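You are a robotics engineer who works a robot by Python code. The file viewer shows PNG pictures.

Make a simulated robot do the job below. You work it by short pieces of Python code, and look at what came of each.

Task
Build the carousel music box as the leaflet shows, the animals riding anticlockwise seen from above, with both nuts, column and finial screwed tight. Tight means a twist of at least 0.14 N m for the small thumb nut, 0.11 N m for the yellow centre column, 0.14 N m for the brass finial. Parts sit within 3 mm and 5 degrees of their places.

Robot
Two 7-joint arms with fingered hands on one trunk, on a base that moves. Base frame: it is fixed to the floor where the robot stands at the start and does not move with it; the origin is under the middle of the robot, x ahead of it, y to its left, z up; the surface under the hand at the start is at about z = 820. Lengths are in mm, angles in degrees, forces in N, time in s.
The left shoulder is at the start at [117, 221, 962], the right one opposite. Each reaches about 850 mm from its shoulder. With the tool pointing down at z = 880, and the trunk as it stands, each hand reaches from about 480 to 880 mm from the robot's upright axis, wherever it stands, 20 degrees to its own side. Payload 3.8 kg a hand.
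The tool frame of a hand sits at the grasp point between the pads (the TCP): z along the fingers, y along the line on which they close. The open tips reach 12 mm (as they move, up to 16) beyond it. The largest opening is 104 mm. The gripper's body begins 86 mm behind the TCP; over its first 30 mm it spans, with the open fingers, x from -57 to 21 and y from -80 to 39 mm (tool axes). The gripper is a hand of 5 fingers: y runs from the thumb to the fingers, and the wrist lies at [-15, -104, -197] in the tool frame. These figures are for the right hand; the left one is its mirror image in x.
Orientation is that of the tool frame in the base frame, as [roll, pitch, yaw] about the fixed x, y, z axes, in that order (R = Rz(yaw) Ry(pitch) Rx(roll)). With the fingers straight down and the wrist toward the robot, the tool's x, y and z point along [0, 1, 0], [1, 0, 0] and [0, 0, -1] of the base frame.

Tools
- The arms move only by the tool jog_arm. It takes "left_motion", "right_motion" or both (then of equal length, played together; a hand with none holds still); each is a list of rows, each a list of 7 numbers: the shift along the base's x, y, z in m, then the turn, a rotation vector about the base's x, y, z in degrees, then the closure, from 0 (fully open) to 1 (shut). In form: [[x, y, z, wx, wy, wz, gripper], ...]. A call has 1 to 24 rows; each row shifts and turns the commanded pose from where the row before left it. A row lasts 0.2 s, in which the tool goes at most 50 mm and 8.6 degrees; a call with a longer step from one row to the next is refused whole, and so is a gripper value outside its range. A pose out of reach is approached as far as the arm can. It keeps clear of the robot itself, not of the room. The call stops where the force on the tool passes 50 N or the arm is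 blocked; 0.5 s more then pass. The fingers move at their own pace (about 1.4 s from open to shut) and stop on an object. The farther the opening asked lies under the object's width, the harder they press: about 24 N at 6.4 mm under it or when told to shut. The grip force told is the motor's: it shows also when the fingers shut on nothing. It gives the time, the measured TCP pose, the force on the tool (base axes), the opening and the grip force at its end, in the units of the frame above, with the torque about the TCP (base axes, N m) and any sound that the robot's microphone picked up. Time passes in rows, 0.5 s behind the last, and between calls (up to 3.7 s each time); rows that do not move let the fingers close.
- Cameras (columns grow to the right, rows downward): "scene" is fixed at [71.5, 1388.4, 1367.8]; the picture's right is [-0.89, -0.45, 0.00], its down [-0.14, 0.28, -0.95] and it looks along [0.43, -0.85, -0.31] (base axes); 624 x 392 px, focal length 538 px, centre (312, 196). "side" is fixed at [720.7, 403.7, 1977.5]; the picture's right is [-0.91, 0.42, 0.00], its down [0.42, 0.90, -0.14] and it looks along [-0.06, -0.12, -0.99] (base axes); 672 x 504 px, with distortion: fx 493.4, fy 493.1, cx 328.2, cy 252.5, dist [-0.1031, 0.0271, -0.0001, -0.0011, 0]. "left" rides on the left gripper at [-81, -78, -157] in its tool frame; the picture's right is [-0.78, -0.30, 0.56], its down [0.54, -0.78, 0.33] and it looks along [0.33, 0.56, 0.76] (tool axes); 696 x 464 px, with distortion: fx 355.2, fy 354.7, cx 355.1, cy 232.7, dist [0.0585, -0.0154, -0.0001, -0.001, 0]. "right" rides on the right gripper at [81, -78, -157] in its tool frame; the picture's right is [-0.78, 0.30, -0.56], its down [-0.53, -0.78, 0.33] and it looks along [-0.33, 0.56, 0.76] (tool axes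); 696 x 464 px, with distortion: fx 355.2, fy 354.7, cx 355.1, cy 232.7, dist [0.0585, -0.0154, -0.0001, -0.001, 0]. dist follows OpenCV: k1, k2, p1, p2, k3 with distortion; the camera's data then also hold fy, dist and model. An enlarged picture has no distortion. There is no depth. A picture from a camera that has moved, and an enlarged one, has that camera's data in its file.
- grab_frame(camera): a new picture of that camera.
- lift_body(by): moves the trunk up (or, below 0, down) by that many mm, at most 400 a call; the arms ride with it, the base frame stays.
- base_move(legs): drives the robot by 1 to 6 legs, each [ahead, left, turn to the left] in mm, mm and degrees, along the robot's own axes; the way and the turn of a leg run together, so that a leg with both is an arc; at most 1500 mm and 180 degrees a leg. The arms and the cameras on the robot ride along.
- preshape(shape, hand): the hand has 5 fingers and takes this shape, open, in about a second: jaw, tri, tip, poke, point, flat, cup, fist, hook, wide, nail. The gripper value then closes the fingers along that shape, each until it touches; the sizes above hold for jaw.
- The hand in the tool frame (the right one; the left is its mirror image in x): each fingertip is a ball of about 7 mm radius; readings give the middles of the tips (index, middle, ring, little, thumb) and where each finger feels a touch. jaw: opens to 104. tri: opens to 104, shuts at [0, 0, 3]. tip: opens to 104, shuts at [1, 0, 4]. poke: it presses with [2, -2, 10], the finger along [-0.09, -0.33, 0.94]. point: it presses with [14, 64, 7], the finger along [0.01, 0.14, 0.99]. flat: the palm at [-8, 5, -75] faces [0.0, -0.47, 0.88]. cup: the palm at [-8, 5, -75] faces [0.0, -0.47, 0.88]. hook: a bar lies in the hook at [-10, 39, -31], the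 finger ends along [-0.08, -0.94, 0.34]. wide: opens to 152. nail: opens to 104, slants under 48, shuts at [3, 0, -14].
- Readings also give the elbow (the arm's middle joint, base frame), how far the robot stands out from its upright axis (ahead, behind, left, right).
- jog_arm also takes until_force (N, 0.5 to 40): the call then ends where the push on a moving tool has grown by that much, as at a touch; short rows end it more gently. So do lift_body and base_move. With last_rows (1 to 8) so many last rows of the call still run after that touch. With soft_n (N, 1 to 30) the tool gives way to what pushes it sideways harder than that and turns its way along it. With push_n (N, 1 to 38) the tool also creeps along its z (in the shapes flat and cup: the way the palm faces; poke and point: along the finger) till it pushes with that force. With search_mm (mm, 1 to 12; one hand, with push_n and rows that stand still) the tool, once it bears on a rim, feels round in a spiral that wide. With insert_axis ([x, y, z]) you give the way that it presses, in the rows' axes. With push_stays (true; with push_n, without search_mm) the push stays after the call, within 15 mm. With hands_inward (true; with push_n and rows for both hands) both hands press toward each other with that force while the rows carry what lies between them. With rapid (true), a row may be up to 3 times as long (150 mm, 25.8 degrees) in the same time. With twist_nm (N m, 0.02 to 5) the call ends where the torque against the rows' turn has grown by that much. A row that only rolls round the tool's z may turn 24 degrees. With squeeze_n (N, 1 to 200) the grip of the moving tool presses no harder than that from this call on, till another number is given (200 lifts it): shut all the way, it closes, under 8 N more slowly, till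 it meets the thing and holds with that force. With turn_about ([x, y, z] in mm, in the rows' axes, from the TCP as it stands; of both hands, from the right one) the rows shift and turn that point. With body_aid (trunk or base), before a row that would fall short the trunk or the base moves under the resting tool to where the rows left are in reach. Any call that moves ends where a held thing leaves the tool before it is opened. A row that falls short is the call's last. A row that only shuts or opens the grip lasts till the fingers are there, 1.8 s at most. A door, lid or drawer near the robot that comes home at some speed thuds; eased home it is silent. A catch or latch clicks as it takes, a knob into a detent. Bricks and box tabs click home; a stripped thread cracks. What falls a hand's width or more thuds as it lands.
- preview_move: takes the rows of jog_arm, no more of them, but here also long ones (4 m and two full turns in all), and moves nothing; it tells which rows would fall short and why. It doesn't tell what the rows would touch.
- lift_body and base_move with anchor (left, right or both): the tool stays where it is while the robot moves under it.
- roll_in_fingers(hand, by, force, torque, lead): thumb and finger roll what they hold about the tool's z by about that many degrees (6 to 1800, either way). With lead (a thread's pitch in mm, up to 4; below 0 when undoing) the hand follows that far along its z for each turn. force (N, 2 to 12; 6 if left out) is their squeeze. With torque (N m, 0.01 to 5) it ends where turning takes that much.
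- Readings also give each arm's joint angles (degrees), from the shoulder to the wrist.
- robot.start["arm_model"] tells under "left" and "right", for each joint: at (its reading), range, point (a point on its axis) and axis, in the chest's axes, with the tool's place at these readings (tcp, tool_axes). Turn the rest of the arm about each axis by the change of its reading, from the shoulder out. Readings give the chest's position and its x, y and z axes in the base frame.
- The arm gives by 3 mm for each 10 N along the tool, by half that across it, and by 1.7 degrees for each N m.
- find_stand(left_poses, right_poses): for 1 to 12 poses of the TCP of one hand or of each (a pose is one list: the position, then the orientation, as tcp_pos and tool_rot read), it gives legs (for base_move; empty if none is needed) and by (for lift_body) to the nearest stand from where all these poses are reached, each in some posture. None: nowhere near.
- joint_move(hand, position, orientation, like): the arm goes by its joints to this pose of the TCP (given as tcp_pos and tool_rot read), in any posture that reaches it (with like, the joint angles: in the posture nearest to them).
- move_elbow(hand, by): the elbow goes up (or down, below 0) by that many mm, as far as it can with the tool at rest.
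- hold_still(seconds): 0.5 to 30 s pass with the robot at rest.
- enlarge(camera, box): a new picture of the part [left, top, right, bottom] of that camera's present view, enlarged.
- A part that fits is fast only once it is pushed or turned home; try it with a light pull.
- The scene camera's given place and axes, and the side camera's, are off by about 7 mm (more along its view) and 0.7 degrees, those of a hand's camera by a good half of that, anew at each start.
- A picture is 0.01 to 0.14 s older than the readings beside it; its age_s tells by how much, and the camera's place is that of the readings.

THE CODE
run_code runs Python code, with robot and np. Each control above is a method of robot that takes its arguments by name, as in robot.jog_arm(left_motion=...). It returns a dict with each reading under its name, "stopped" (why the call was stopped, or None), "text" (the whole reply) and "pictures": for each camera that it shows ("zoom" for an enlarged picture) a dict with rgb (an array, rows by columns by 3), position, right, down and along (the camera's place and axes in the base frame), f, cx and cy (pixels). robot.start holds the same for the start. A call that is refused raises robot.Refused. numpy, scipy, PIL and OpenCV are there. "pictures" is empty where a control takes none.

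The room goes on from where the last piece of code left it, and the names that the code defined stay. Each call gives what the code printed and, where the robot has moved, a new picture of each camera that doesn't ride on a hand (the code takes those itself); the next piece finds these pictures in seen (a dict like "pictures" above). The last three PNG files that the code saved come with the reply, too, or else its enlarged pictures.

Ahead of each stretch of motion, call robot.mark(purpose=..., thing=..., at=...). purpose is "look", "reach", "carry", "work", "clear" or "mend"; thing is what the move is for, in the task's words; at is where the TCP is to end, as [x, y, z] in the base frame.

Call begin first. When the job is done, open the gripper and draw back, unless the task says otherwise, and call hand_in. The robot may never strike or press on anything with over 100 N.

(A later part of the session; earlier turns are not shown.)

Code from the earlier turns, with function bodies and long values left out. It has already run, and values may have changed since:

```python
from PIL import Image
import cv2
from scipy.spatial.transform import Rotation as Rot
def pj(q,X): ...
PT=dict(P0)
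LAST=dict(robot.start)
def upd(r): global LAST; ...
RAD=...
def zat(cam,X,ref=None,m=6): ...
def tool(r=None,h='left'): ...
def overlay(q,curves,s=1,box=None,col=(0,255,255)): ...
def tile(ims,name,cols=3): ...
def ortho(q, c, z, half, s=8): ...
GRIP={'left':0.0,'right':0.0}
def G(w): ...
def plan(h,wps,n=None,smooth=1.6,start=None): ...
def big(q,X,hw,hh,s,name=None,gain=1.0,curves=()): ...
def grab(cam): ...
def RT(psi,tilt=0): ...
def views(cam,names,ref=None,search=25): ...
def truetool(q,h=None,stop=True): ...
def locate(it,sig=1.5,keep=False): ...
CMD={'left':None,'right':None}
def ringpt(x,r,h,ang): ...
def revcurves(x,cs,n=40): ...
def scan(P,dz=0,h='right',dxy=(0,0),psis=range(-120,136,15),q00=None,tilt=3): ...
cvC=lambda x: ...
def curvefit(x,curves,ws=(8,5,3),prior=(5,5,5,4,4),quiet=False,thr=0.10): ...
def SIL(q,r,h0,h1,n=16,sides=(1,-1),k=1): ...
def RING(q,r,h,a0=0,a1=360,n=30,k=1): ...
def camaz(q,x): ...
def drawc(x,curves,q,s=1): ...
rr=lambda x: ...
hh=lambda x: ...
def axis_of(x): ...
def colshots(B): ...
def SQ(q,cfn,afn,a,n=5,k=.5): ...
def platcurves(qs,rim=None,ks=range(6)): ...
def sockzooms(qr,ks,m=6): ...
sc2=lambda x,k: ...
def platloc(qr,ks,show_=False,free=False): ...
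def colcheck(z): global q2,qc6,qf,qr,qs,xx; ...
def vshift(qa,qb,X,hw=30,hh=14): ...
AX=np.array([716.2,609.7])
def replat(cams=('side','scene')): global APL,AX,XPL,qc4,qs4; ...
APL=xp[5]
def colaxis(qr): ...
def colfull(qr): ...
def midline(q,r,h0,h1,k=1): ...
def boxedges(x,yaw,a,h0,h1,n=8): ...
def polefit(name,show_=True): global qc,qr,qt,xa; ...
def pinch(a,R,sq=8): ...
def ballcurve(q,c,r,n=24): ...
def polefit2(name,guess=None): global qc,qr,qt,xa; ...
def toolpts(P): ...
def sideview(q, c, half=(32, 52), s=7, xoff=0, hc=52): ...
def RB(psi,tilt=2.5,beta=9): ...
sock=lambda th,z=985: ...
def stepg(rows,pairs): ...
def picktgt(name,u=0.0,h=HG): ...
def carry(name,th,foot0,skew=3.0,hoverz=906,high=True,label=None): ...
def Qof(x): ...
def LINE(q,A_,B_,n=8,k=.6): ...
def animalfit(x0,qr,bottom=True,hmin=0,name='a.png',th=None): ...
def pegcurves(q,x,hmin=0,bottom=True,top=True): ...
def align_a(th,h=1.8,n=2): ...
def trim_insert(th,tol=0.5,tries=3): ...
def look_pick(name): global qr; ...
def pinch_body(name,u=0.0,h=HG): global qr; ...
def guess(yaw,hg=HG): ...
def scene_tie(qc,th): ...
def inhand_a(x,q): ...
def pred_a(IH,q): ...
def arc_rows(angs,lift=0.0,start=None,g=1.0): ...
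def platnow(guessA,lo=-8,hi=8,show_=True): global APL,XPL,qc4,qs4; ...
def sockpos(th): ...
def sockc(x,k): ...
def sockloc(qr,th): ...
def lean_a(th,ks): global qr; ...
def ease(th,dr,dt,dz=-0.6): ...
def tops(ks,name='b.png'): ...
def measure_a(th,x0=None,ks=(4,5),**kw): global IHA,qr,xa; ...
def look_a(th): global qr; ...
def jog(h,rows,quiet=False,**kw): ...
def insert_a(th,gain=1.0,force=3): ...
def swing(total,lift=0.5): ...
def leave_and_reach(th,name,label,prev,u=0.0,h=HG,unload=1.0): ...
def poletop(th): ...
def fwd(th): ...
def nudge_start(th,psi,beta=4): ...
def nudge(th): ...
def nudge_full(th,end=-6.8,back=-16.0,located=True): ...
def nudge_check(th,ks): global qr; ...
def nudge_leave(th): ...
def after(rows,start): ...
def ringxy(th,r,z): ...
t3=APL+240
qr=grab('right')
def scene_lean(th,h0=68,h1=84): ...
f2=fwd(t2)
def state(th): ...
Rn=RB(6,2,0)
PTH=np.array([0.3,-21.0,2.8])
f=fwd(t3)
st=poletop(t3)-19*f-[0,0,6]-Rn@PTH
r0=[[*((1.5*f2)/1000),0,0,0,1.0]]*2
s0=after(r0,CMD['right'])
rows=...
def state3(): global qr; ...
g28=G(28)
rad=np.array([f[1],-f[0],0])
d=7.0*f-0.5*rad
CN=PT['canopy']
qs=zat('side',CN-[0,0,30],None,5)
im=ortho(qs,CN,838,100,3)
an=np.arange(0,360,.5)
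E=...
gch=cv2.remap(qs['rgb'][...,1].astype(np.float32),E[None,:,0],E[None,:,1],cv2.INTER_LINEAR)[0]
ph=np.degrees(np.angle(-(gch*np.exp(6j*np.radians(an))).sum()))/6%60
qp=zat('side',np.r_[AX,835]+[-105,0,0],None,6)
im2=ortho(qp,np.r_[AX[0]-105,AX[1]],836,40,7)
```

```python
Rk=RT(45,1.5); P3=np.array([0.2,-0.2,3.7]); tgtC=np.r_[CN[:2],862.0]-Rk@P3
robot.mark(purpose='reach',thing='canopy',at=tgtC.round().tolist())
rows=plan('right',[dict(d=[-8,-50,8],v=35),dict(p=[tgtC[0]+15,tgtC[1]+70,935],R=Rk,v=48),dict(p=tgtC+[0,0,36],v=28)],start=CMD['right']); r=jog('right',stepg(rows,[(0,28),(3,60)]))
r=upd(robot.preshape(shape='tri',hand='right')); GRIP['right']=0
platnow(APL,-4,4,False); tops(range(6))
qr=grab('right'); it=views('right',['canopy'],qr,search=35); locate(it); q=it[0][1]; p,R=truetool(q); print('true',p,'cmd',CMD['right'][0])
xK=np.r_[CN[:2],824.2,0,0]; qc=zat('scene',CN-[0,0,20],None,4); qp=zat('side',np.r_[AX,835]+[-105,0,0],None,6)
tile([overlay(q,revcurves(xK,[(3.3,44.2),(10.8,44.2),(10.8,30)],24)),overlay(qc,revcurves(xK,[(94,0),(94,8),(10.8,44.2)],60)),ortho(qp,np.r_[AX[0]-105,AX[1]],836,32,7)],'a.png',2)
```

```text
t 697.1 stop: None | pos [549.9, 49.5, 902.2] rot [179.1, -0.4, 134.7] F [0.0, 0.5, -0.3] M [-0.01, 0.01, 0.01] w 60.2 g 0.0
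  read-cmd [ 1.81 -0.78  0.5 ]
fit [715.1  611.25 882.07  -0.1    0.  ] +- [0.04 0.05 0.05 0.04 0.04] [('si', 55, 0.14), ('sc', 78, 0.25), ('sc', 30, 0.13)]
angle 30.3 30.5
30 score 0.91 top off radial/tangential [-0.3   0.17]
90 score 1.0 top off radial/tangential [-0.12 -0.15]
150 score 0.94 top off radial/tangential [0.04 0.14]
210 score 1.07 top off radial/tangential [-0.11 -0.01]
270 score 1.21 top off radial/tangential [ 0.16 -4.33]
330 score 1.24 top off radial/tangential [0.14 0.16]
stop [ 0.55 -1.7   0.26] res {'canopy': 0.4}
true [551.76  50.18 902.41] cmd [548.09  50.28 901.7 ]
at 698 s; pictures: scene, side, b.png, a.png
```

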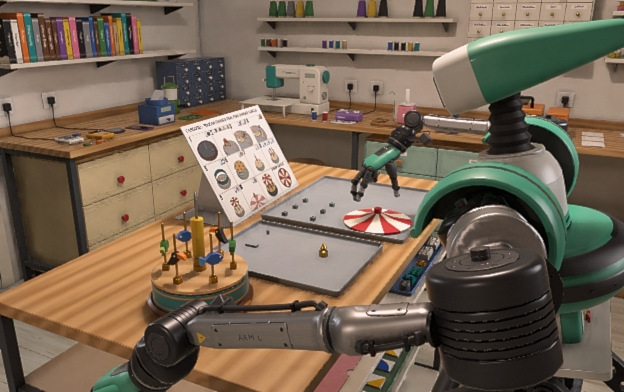

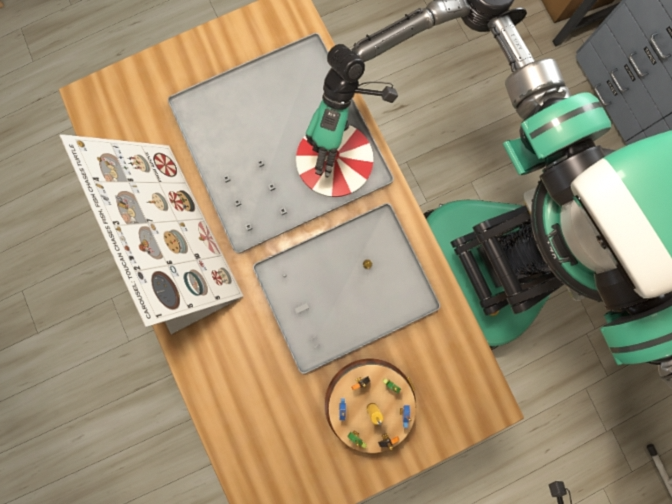

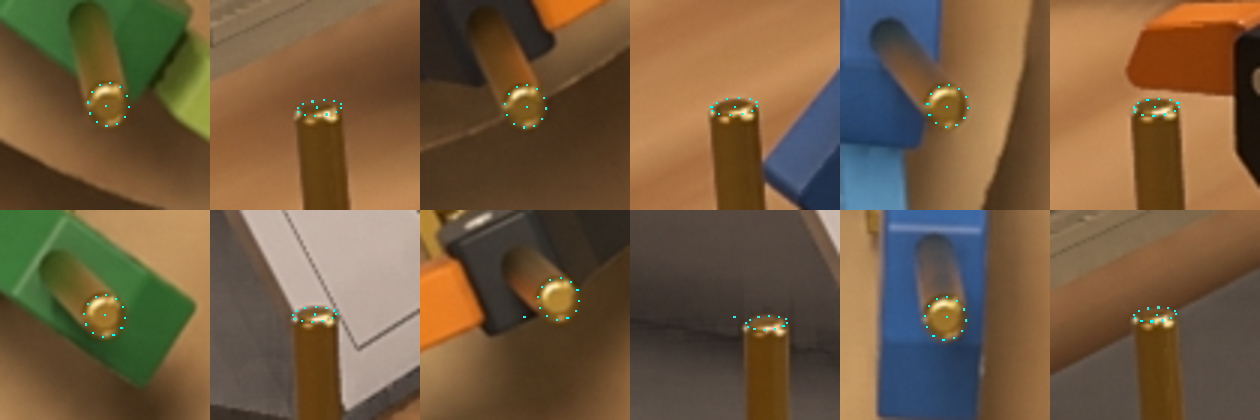

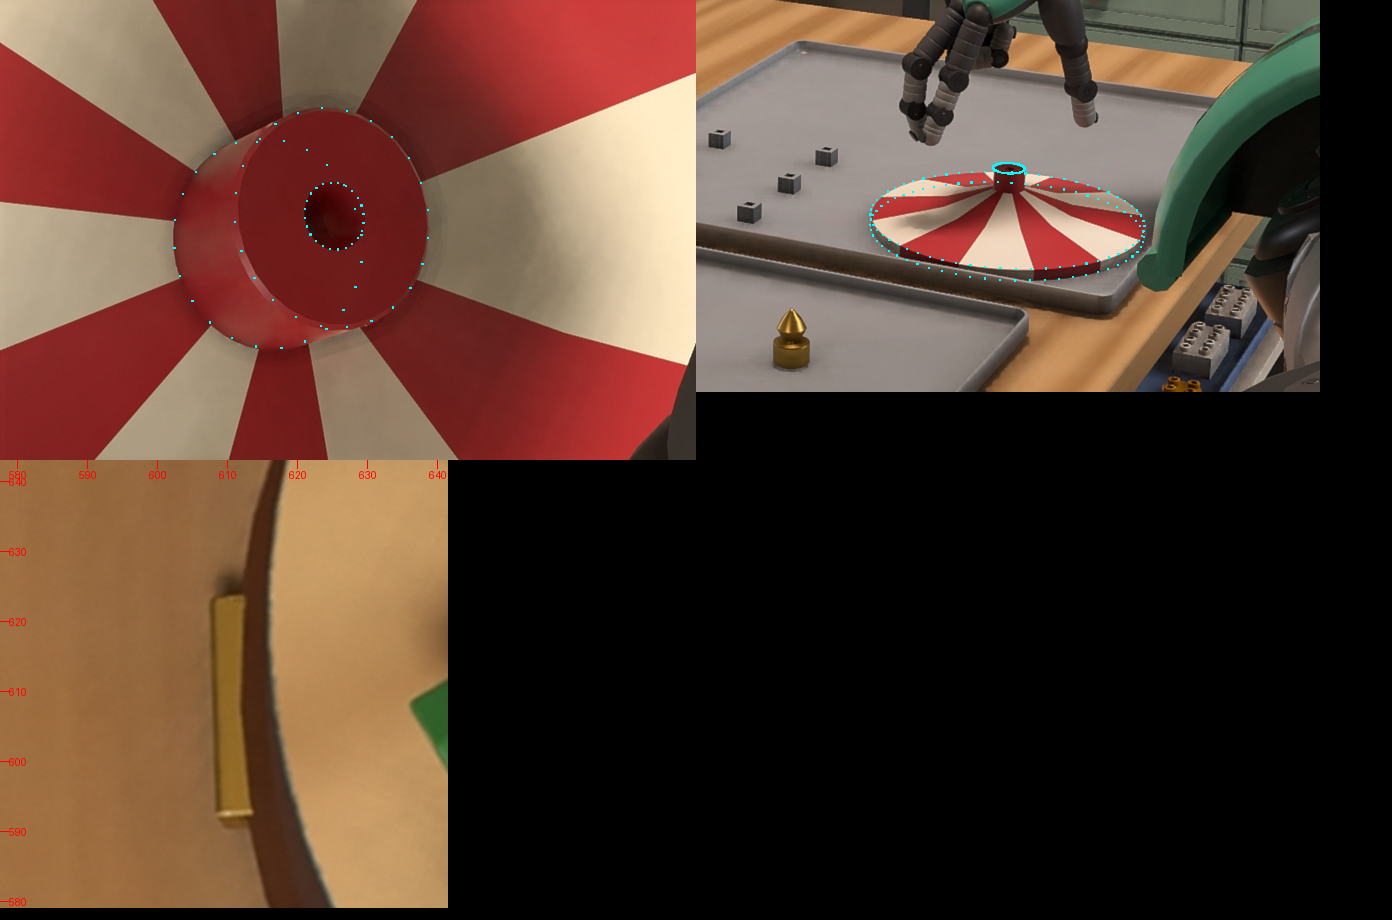

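```python
e=tgtC-p; e[:2]=0.8*e[:2]; print(e)
rows=stepg(plan('right',[dict(d=[e[0],e[1],e[2]+14],t=3.5),dict(d=[0,0,-14],v=8)],start=CMD['right'],smooth=1.0),[(0,34)]); r=jog('right',rows)
qr=grab('right'); it=views('right',['canopy'],qr,search=40); locate(it); q=it[0][1]; p,R=truetool(q); a=R.T@(np.r_[CN[:2],862]-p); print('true',p,'knob in tool',a,LAST['right_fingertips'])
qc=zat('scene',CN,None,6)
tile([overlay(q,revcurves(xK,[(3.3,44.2),(10.8,44.2),(10.8,30)],24)),Image.fromarray(qc['rgb'])],'a.png',2)
```

```text
[ -2.93   0.08 -36.71]
t 700.3 stop: None | pos [547.6, 50.3, 863.0] rot [179.2, -0.4, 134.7] F [0.0, -0.2, -0.2] M [-0.01, -0.01, 0.0] w 34.5 g 0.1
  read-cmd [ 2.44 -0.06 -1.99]
stop [-0.07 -0.4  -0.06] res {'canopy': 0.1}
true [547.93  50.59 864.1 ] knob in tool [-0.15 -0.24  2.09] [[9.6, 23.4, 4.0], [-9.0, 24.0, 4.5], [-24.3, -7.4, -54.3], [-35.4, -9.1, -61.0], [-0.1, -25.6, 2.6]]
at 700 s; pictures: scene, side, a.png
```

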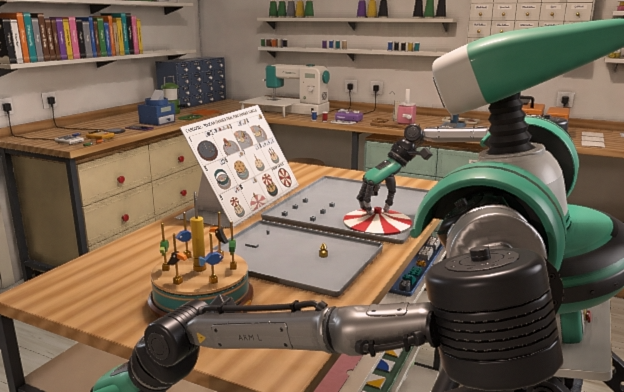

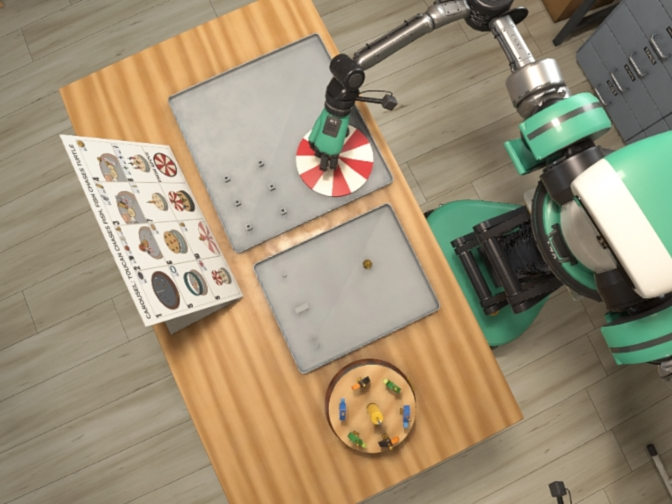

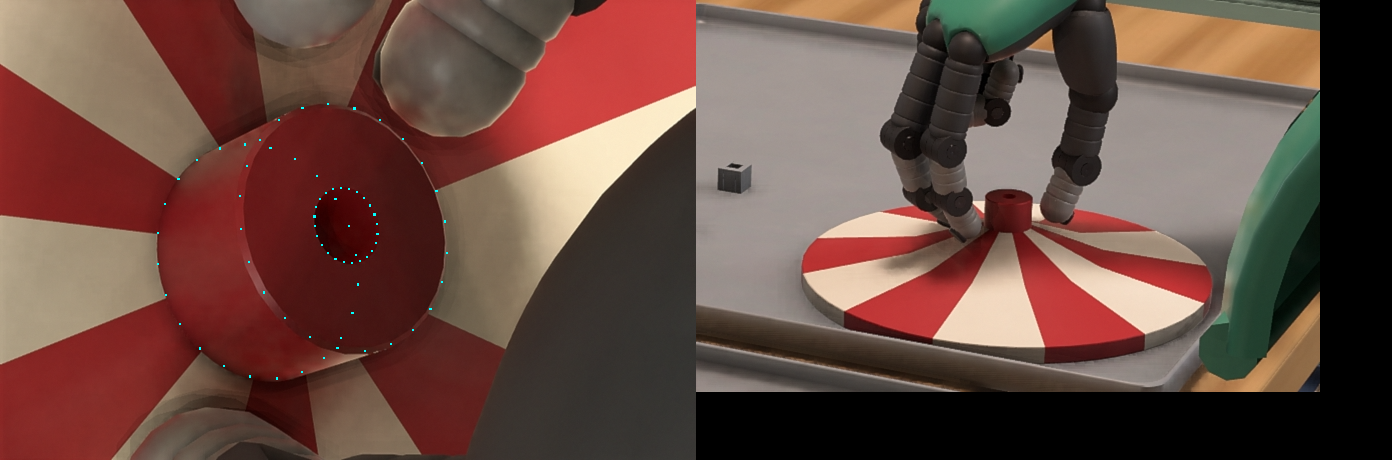

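```python
import inspect
qr=grab('right'); qs=grab('side'); qc=grab('scene')
tile([Image.fromarray(qr['rgb']),Image.fromarray(qs['rgb']),Image.fromarray(qc['rgb'])],'a.png',2)
print(PT.keys(), RAD)
```

```text
dict_keys(['spindle', 'studA', 'studB', 'pinR', 'pinW', 'pinK', 'column', 'white', 'black', 'brass', 'nut1', 'nut2', 'finial', 'red', 'combH1', 'combH2', 'cylE1', 'touF', 'fishF', 'turF', 'touN', 'fishN', 'turN', 'canopy', 'platform', 'tipleft0_1', 'tipleft4_1', 'tipright0_1', 'tipright4_1', 'bA+', 'bA-', 'bB+', 'bB-', 'govTop', 'redTop', 'whiteTop', 'cc1', 'cc2', 'axl', 'nutB', 'nutA']) {'white': 2.3, 'black': 2.3, 'red': 2.3, 'brass': 4.3, 'nut1': 3.3, 'nut2': 3.3, 'combH1': 3.8, 'combH2': 3.8, 'canopy': 3.3, 'platform': 4.3, 'pinW': 1.05, 'pinR': 1.05, 'pinK': 1.05, 'spindle': 2.9, 'studA': 2.0, 'studB': 2.0, 'govTop': 2.3, 'redTop': 2.3, 'whiteTop': 2.3, 'nutB': 3.5, 'nutA': 3.5}
at 700 s; pictures: a.png
```

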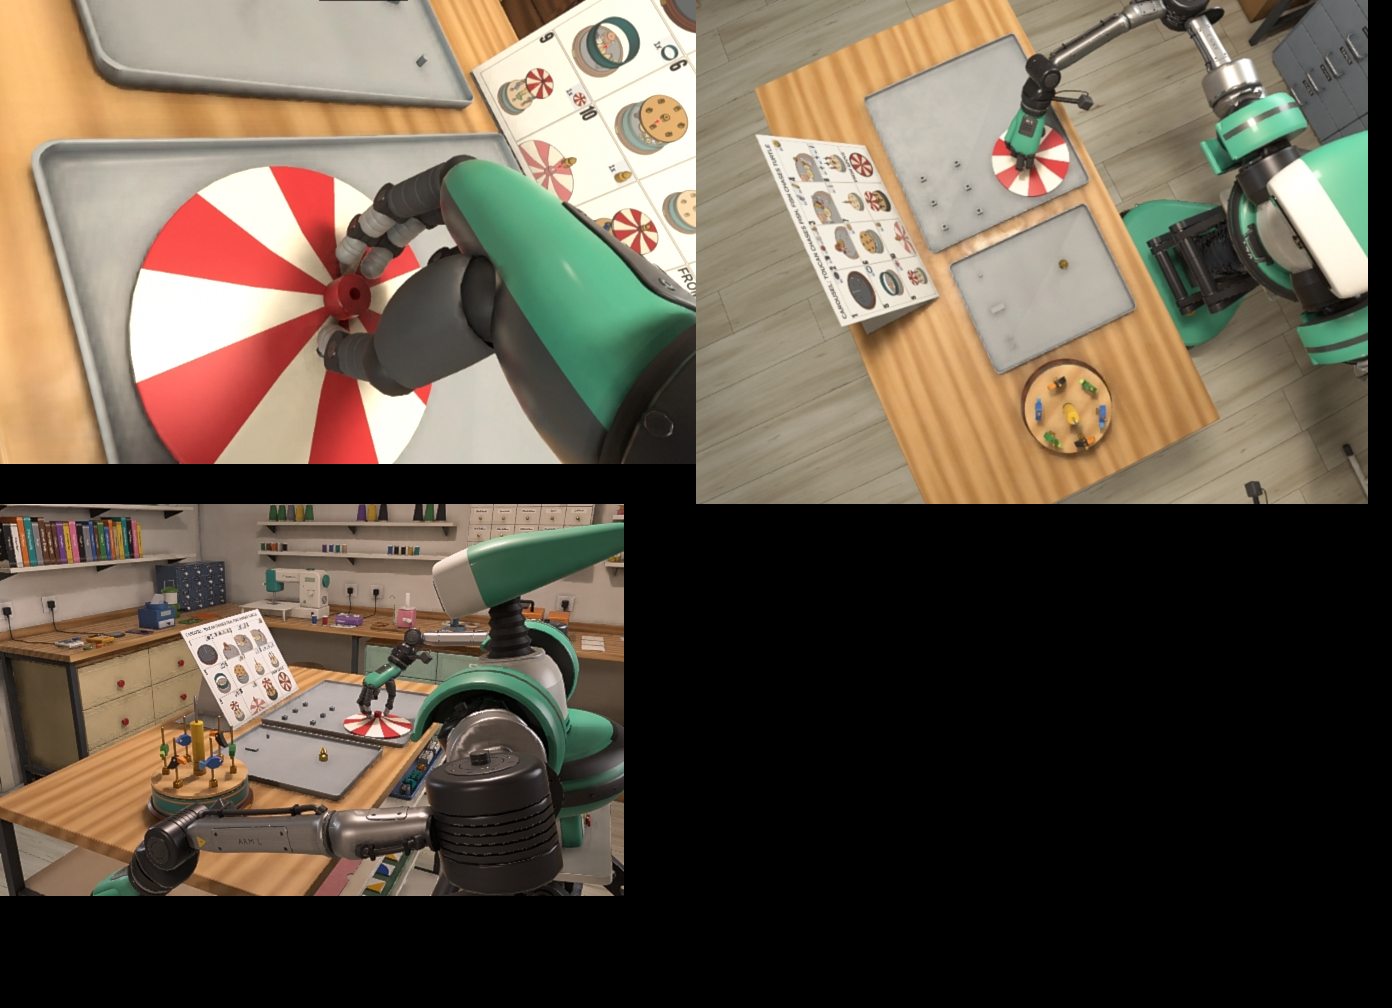

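```python
z1=zat('scene',np.array([547.9,50.35,862])); z2=zat('right',np.array([547.9,50.35,862]),ref=qr,m=4)
ROD=np.array([715.1,611.3,1030.])
z3=zat('scene',ROD); z4=zat('side',ROD)
ring=[ringpt(np.array([715.1,611.3,995.3,0,0]),r,h,np.linspace(0,360,24,endpoint=False)) for r,h in [(11.9,0),(2.85,54.3),(2.85,39.7)]]
tile([Image.fromarray(z1['rgb']),Image.fromarray(z2['rgb']),overlay(z3,ring),overlay(z4,ring)],'a.png',2)
print({k:v for k,v in LAST.items() if k.startswith('right') })
```

```text
{'right_tcp_pos': [547.6, 50.3, 863.0], 'right_tool_rot': [179.2, -0.4, 134.7], 'right_ft_force': [0.0, -0.2, -0.2], 'right_moment': [-0.01, -0.01, 0.0], 'right_width': 34.5, 'right_grasp_force': 0.1, 'right_shape': 'tri', 'right_fingertips': [[9.6, 23.4, 4.0], [-9.0, 24.0, 4.5], [-24.3, -7.4, -54.3], [-35.4, -9.1, -61.0], [-0.1, -25.6, 2.6]], 'right_joint angles': [97.6, 98.6, -89.7, 107.0, 115.7, -56.7, -45.4], 'right_elbow': [155.5, -53.7, 1085.1], "right joints allow a turn about the tool's z of": [190.0, -150.0], 'right_mean force': [0.06, -0.11, 0.29], 'right_touch': [[1.7, 3.8, 4.0], None, None, None, [-0.4, -7.7, 3.4]], 'right hand out of reach, approached as far as the arm can': 'row 5 (row 5: joint 2 at its end (1 is at the shoulder); short by 8.0 mm and 0.0 degrees)'}
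at 700 s; pictures: a.png
```

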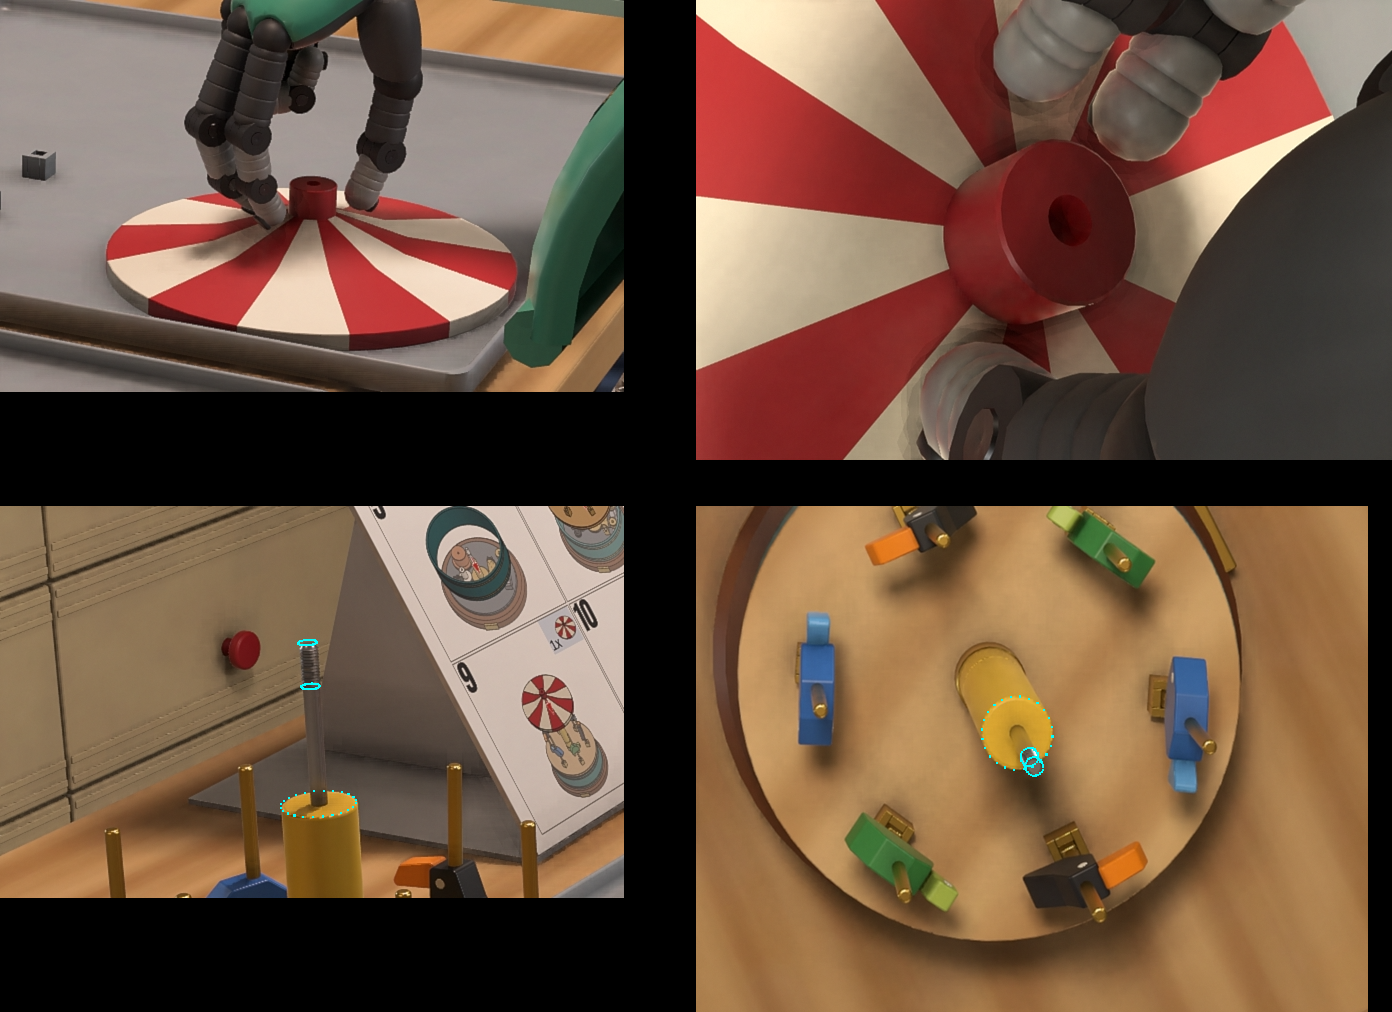

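```python
x0=np.array([715.1,611.3,995.3,0,0])
cv_=RING(z4,11.9,0,camaz(z4,x0)+100,camaz(z4,x0)+260,30,k=.6)+SIL(z3,11.9,-22,-3)+SIL(z3,2.85,5,36,k=.6)+SIL(z4,2.85,25,50,k=.4)+SIL(z4,11.9,-80,-10,k=.6)
xROD=curvefit(x0,cv_,ws=(5,3,2),prior=(3,3,.2,1,1))
ROD_TOP=xROD[:3]+axis_of(xROD)*54.3; print(ROD_TOP)
ring=[ringpt(xROD,r,h,np.linspace(0,360,16,endpoint=False)) for r,h in [(11.9,0),(2.85,54.3)]]
a,_=big(z3,ROD_TOP-[0,0,25],70,110,4,curves=ring); b,_=big(z4,ROD_TOP-[0,0,25],70,70,6,curves=ring)
tile([a,b],'a.png',2)
z3R,z4R=z3,z4
```

```text
fit [715.19 610.69 996.17   0.09   0.21] +- [0.03 0.07 0.42 0.04 0.18] [('si', 26, -0.02), ('sc', 15, 0.08), ('sc', 16, -0.17), ('sc', 13, -0.09), ('sc', 15, 0.08), ('si', 16, 0.01), ('si', 14, 0.01), ('si', 16, -0.01), ('si', 16, -0.0)]
[ 715.28  610.89 1050.47]
at 700 s; pictures: a.png
```

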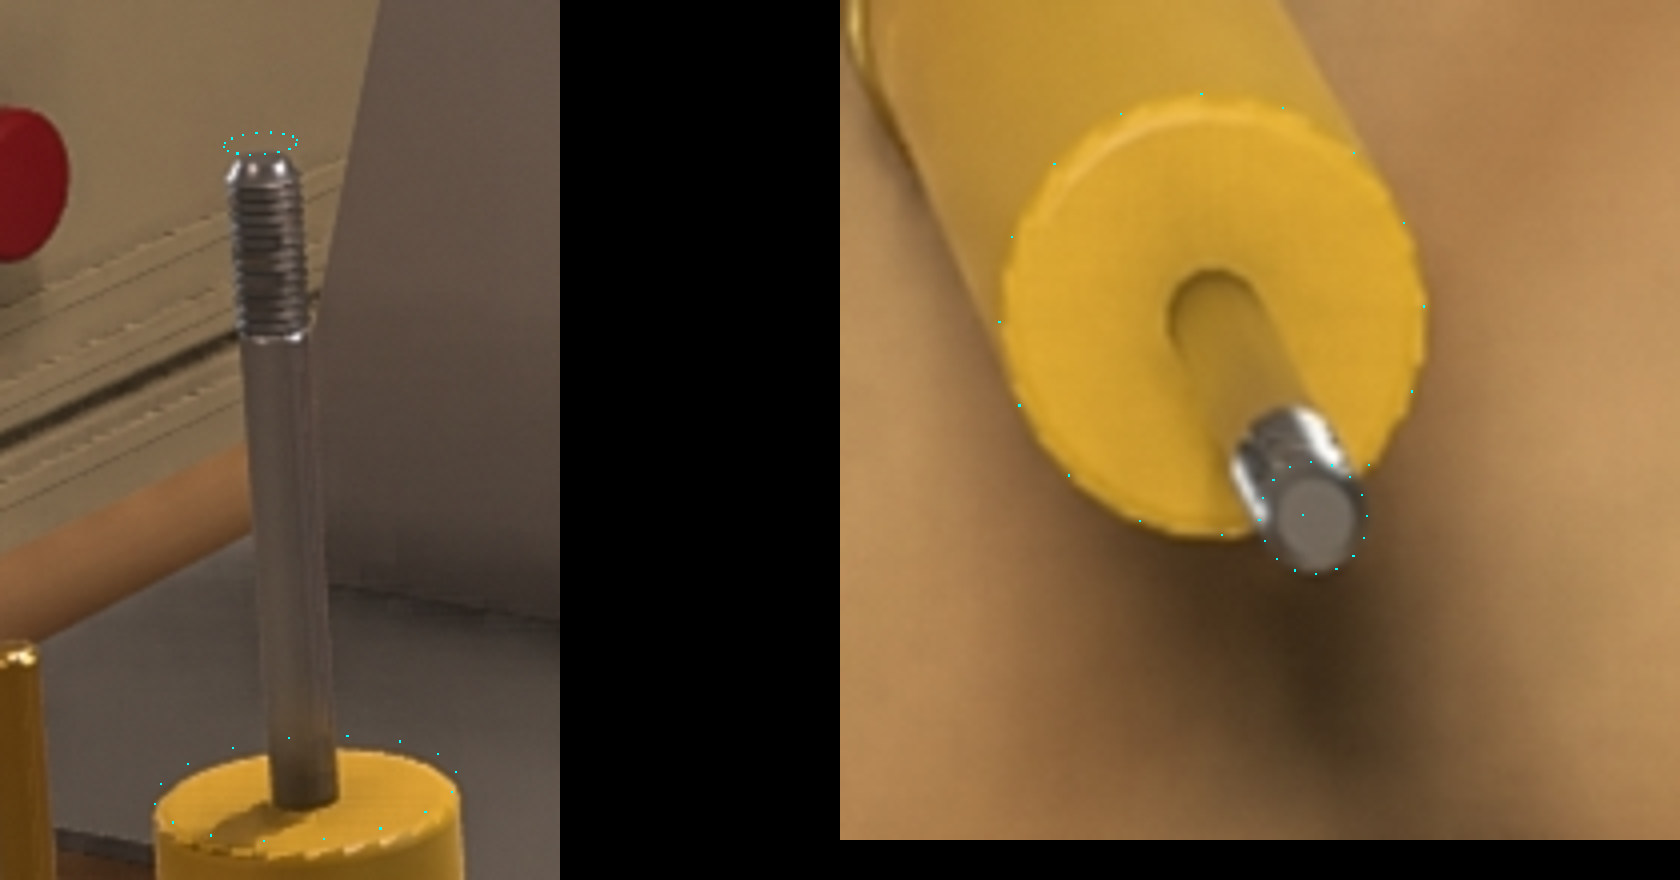

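```python
ROD_TOP=np.array([715.25,611.1,1049.5])
g=GRIP['right']
rows=[[0,0,0.0015,0,0,0,g],[0,0,0,0,0,0,1.0],[0,0,0,0,0,0,1.0],[0,0,0,0,0,0,1.0]]
r=jog('right',rows,squeeze_n=12)
print(r['right_fingertips'],r['right_touch'])
qr=grab('right'); z1=zat('scene',np.array([547.9,50.35,862])); z2=zat('right',np.array([547.9,50.35,862]),ref=qr,m=4)
tile([Image.fromarray(z1['rgb']),Image.fromarray(z2['rgb'])],'a.png',2)
```

```text
t 702.2 stop: None | pos [546.7, 50.5, 864.6] rot [179.0, -0.4, 134.6] F [0.0, 0.1, 0.3] M [0.0, -0.02, -0.06] w 12.9 g 9.2
  > left_mean force: [0.06, -0.13, 0.35]
  > right_touch: [[5.9, 7.7, 5.3], [-6.2, 9.7, 3.0], -, -, [-0.5, -10.5, 3.3]]
  read-cmd [ 1.54  0.14 -1.89]
[[9.2, 12.2, 5.1], [-8.6, 15.2, 2.8], [-25.3, -8.0, -60.6], [-36.1, -8.6, -66.6], [0.2, -15.6, 2.5]] [[5.9, 7.7, 5.3], [-6.2, 9.7, 3.0], None, None, [-0.5, -10.5, 3.3]]
at 702 s; pictures: scene, side, a.png
```

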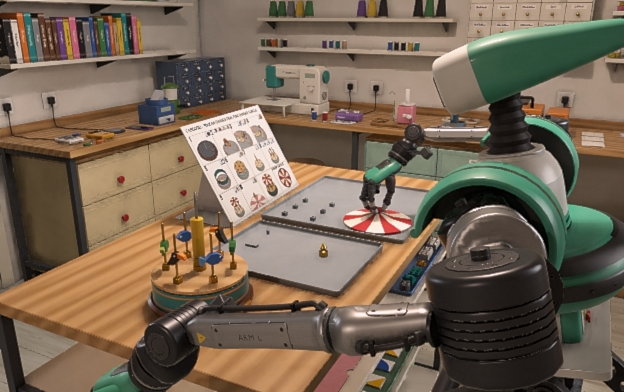

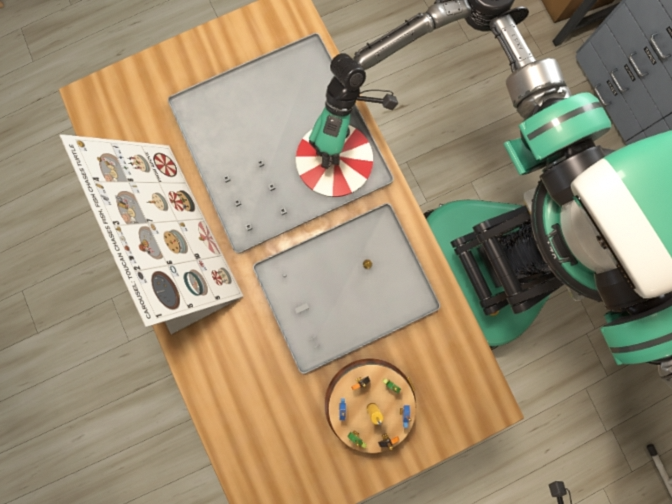

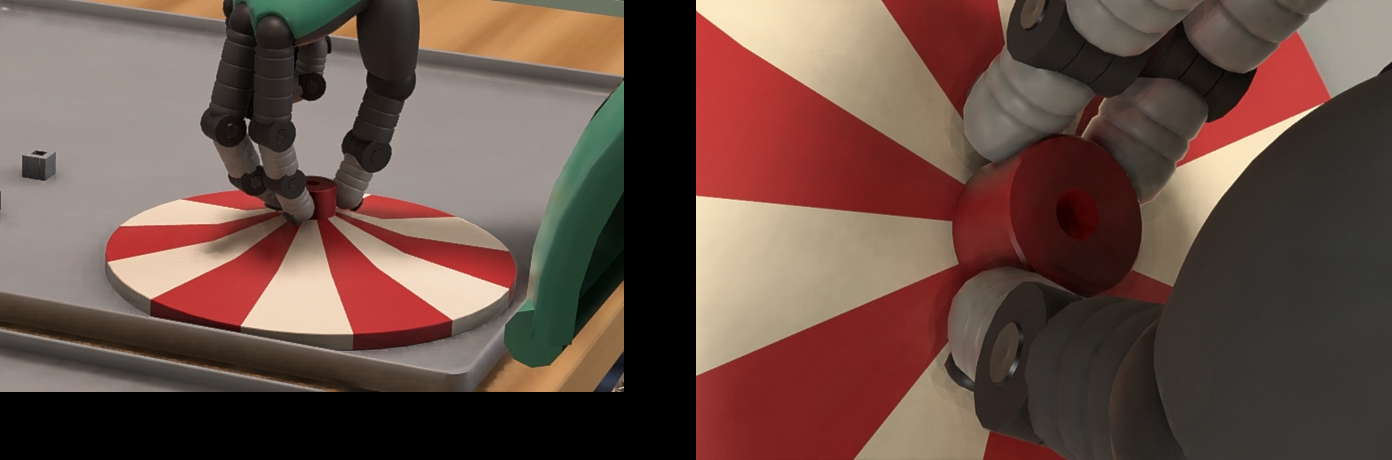

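```python
robot.mark(purpose='carry',thing='canopy',at=[715.2,611.1,1037.0])
rows=[[0,0,d/1000,0,0,0,1.0] for d in (2,4,7,10,12)]
r=jog('right',rows)
print(r['right_fingertips'],r['right_touch'])
qr=grab('right'); p=tool(h='right')[0]
z1=zat('scene',p-[0,0,20],m=5); z4=zat('side',p-[0,0,35],m=5)
tile([Image.fromarray(z1['rgb']),Image.fromarray(z4['rgb']),Image.fromarray(qr['rgb'])],'a.png',2)
```

```text
t 703.6 stop: None | pos [545.9, 50.1, 900.0] rot [179.1, -0.3, 134.7] F [-0.2, 0.3, -1.8] M [0.03, 0.0, -0.02] w 12.0 g 12.0
  > right_touch: [[6.6, 6.6, 3.7], [-7.5, 10.3, 3.7], -, -, [-1.4, -10.2, 3.0]]
  read-cmd [ 0.74 -0.26 -1.49]
[[8.3, 11.2, 3.2], [-8.6, 13.9, 2.9], [-23.9, -3.8, -65.2], [-37.6, -6.4, -71.1], [0.2, -15.6, 2.5]] [[6.6, 6.6, 3.7], [-7.5, 10.3, 3.7], None, None, [-1.4, -10.2, 3.0]]
at 704 s; pictures: scene, side, a.png
```

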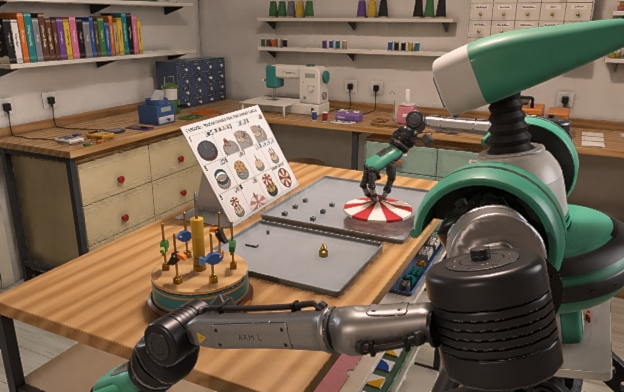

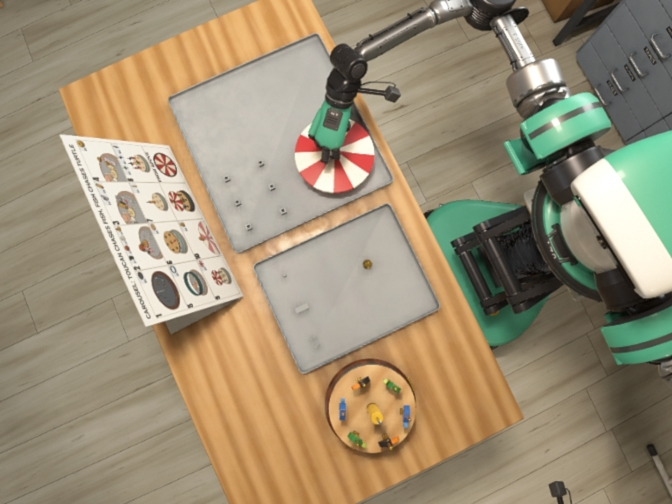

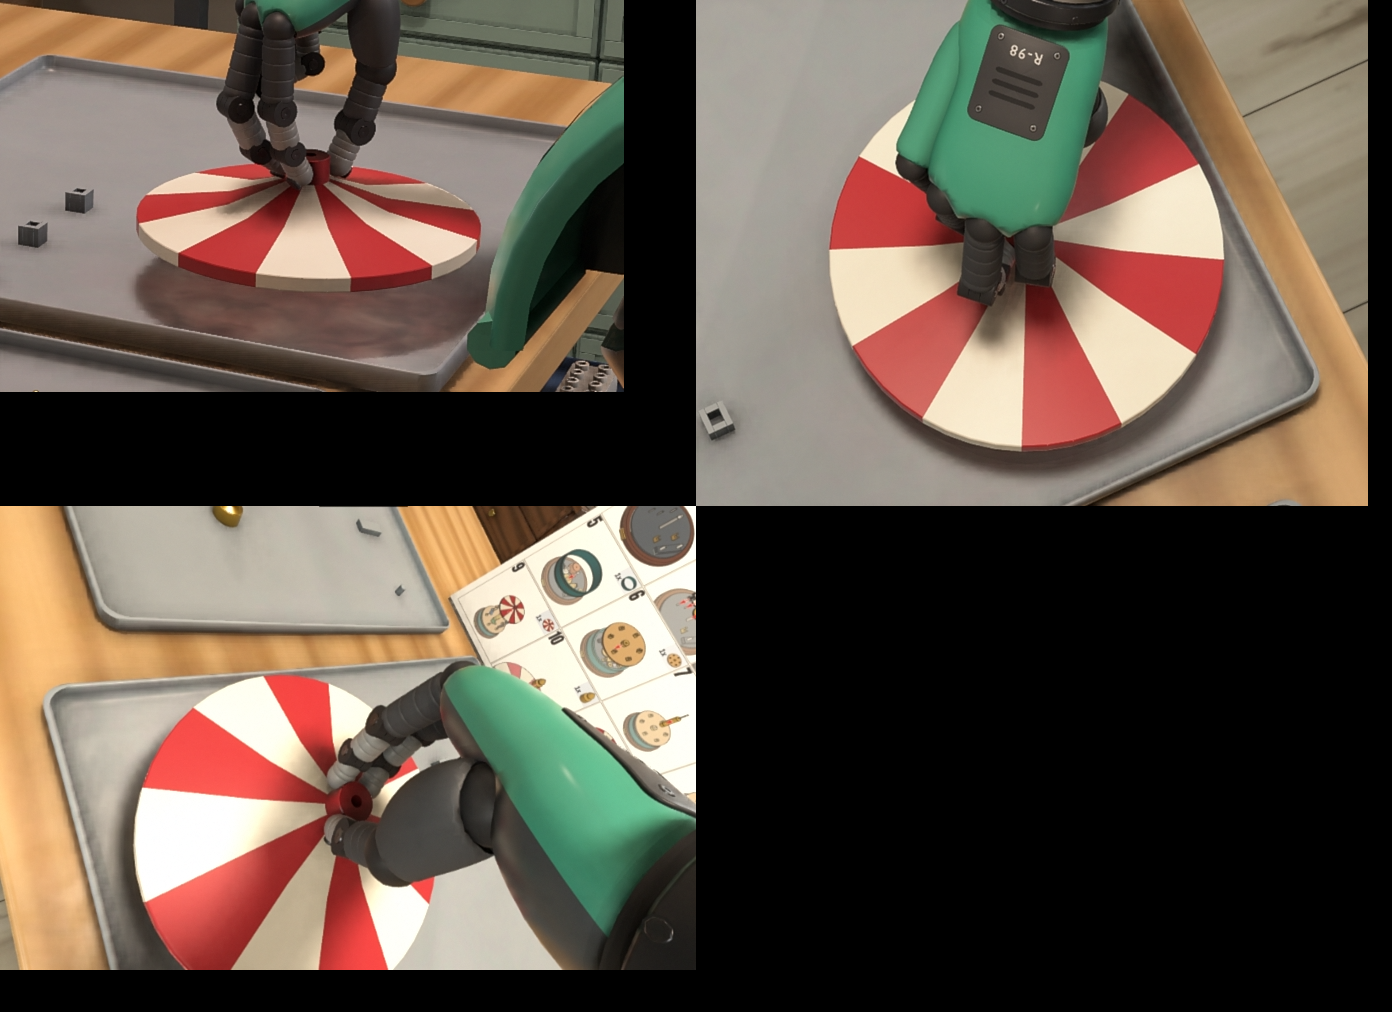

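```python
def canfit(x,quiet=False,hand=True,ws=(14,8,5,3)):
    qr=grab('right'); zs=zat('side',x[:3],m=4.2); zc=zat('scene',x[:3]+[0,0,10],m=min(6,3.6*np.linalg.norm(x[:3]-[71.5,1388.4,1367.8])/1000))
    ac=camaz(zc,x); asd=camaz(zs,x); psi=np.degrees(np.arctan2(*tool(h='right')[1][[1,0],1]))
    cv_=RING(zc,94,0,ac-75,ac+75,50)+RING(zc,94,8,ac-75,ac+75,50,k=.6)+RING(zc,94,8,ac+92,ac+125,14,k=.6)+RING(zc,94,8,ac-125,ac-92,14,k=.6)
    # side: silhouette is the top edge on the far side, the bottom edge on the near side
    cv_+=RING(zs,94,8,psi+180+50,psi+180+310,90,k=.5)
    x1=curvefit(x,cv_,ws=ws,prior=(8,8,8,6,6),quiet=quiet)
    return x1,cv_,zs,zc,qr
xK1=xK+[-1,0,35,0,0]
xK1,cv_,zs,zc,qr=canfit(xK1)
cs=[(94,0),(94,8),(10.8,30),(10.8,44.2),(3.3,44.2)]
z2=zat('right',xK1[:3]+[0,0,40],ref=qr,m=4)
tile([drawc(xK1,cv_,zc),drawc(xK1,cv_,zs),overlay(qr,revcurves(xK1,cs)),overlay(z2,revcurves(xK1,cs[2:]))],'a.png',2)
print(truetool(qr)[0], tool(h='right')[0])
```

```text
fit [548.04  49.67 859.12   0.1   -0.  ] +- [0.04 0.05 0.06 0.03 0.05] [('sc', 50, -0.22), ('sc', 50, 0.05), ('sc', 14, -0.23), ('sc', 14, -0.02), ('si', 87, -0.01)]
[547.18  51.51 900.78] [545.9  50.1 900. ]
at 704 s; pictures: a.png
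```

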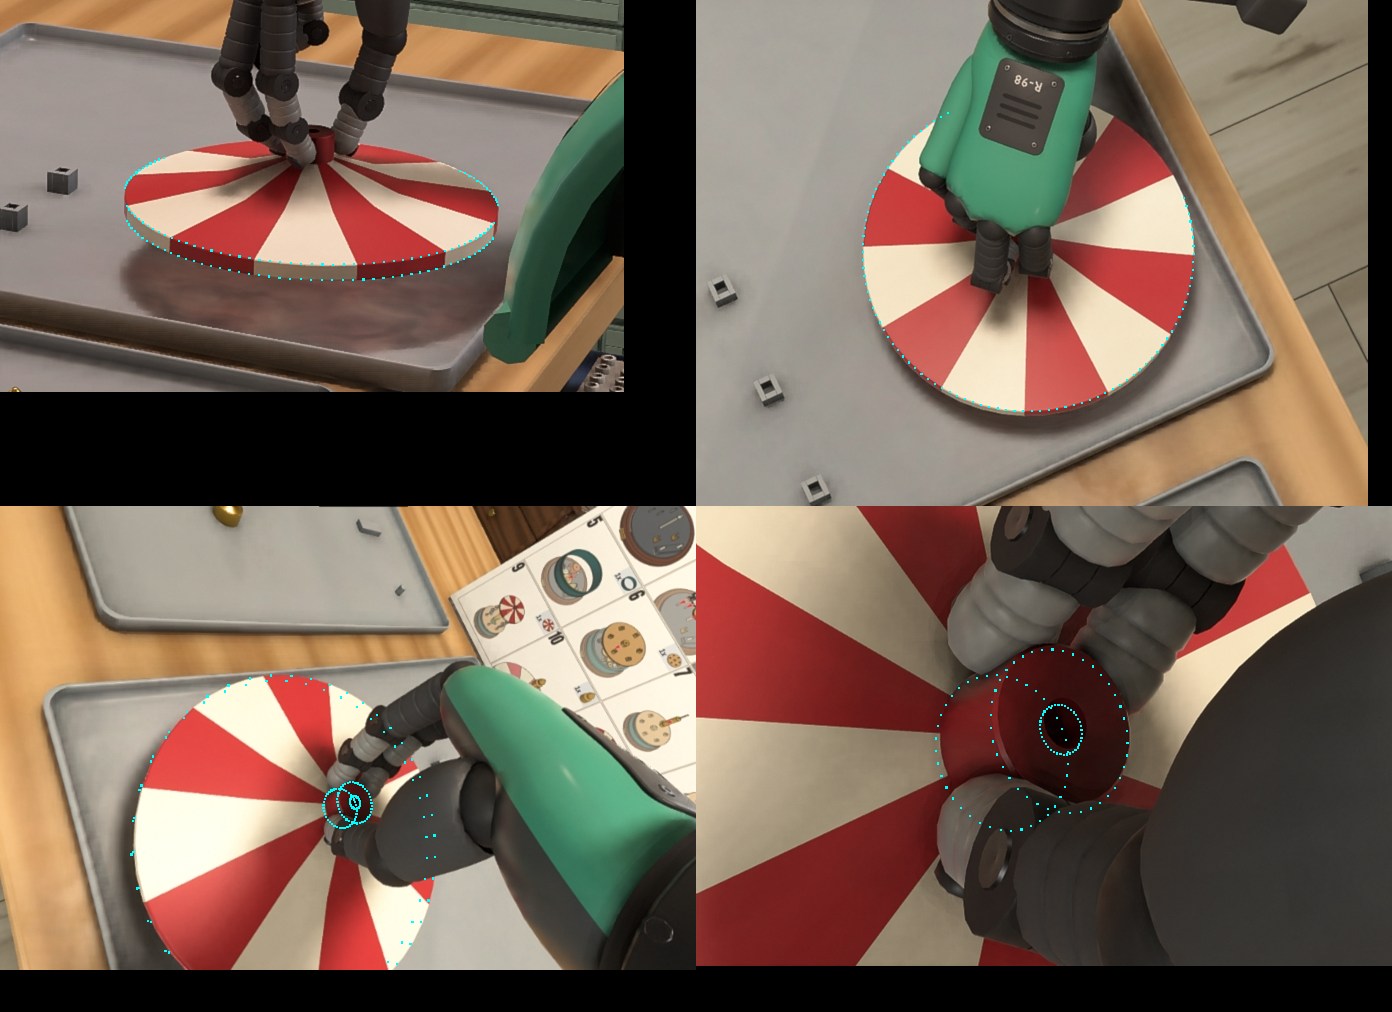

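```python
def stripe(q,x,r=80,a0=0,a1=360):
    h=8+22*(94-r)/83.2; an=np.arange(a0,a1,.25); E=pj(q,ringpt(x,r,h,an)).astype(np.float32)-.5
    c=cv2.remap(q['rgb'],E[None,:,0],E[None,:,1],cv2.INTER_LINEAR)[0].astype(float); red=(c[:,0]-c[:,1])/(c[:,0]+1)
    red=(red>0.42).astype(float); d=np.diff(red); return [(round(an[i]+.125,1),'R' if d[i]>0 else 'W') for i in np.nonzero(d)[0]]
print(stripe(qs,xK)); print(stripe(zs,xK1))
p0,R0=CMD['right']
tgt=np.array([715.25,611.1,1058.])-(xK1[:3]-p0)
R1=Rot.from_euler('z',1,degrees=True).as_matrix()@R0
print(tgt)
rows=plan('right',[dict(p=[570,130,1000],g=1,v=38),dict(p=[640,380,1102],v=42),dict(p=tgt+[-15,-45,5],R=R1,v=36),dict(p=tgt,v=18)],start=(p0,R0),smooth=2.4)
for w in rows: w[6]=1.0
print(len(rows)); P=np.cumsum(np.array(rows)[:,:3]*1000,0)+p0; print(np.c_[P,np.linalg.norm(np.array(rows)[:,:3],axis=1)*1000].round(0))
print(robot.preview_move(right_motion=rows[:24])['text'])
```

```text
[(np.float64(2.9), 'R'), (np.float64(28.6), 'W'), (np.float64(63.4), 'R'), (np.float64(89.1), 'W'), (np.float64(122.1), 'R'), (np.float64(149.6), 'W'), (np.float64(181.9), 'R'), (np.float64(209.1), 'W'), (np.float64(302.1), 'R'), (np.float64(329.9), 'W')]
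[(np.float64(4.6), 'R'), (np.float64(33.6), 'W'), (np.float64(64.4), 'R'), (np.float64(93.4), 'W'), (np.float64(123.9), 'R'), (np.float64(153.4), 'W'), (np.float64(184.1), 'R'), (np.float64(213.6), 'W'), (np.float64(304.6), 'R'), (np.float64(334.1), 'W')]
[ 712.38  611.79 1100.37]
21
[[ 547.   56.  908.    8.]
 [ 551.   69.  925.   22.]
 [ 558.   91.  952.   35.]
 [ 565.  115.  979.   37.]
 [ 574.  144. 1002.   38.]
 [ 583.  178. 1019.   40.]
 [ 594.  214. 1034.   41.]
 [ 604.  251. 1049.   41.]
 [ 614.  288. 1064.   41.]
 [ 625.  325. 1079.   41.]
 [ 635.  361. 1093.   40.]
 [ 645.  396. 1100.   38.]
 [ 655.  430. 1103.   36.]
 [ 666.  464. 1104.   35.]
 [ 676.  498. 1104.   35.]
 [ 686.  531. 1105.   35.]
 [ 695.  560. 1105.   30.]
 [ 702.  582. 1104.   23.]
 [ 708.  598. 1102.   17.]
 [ 711.  608. 1101.   11.]
 [ 712.  612. 1100.    4.]]
every row is in reach
right fingertips at the last pose, as now bent (base frame): [[714.0, 627.0, 1096.0], [729.0, 616.0, 1097.0], [728.0, 591.0, 1166.0], [735.0, 581.0, 1171.0], [702.0, 601.0, 1097.0]]
at 704 s; pictures: scene, side
```

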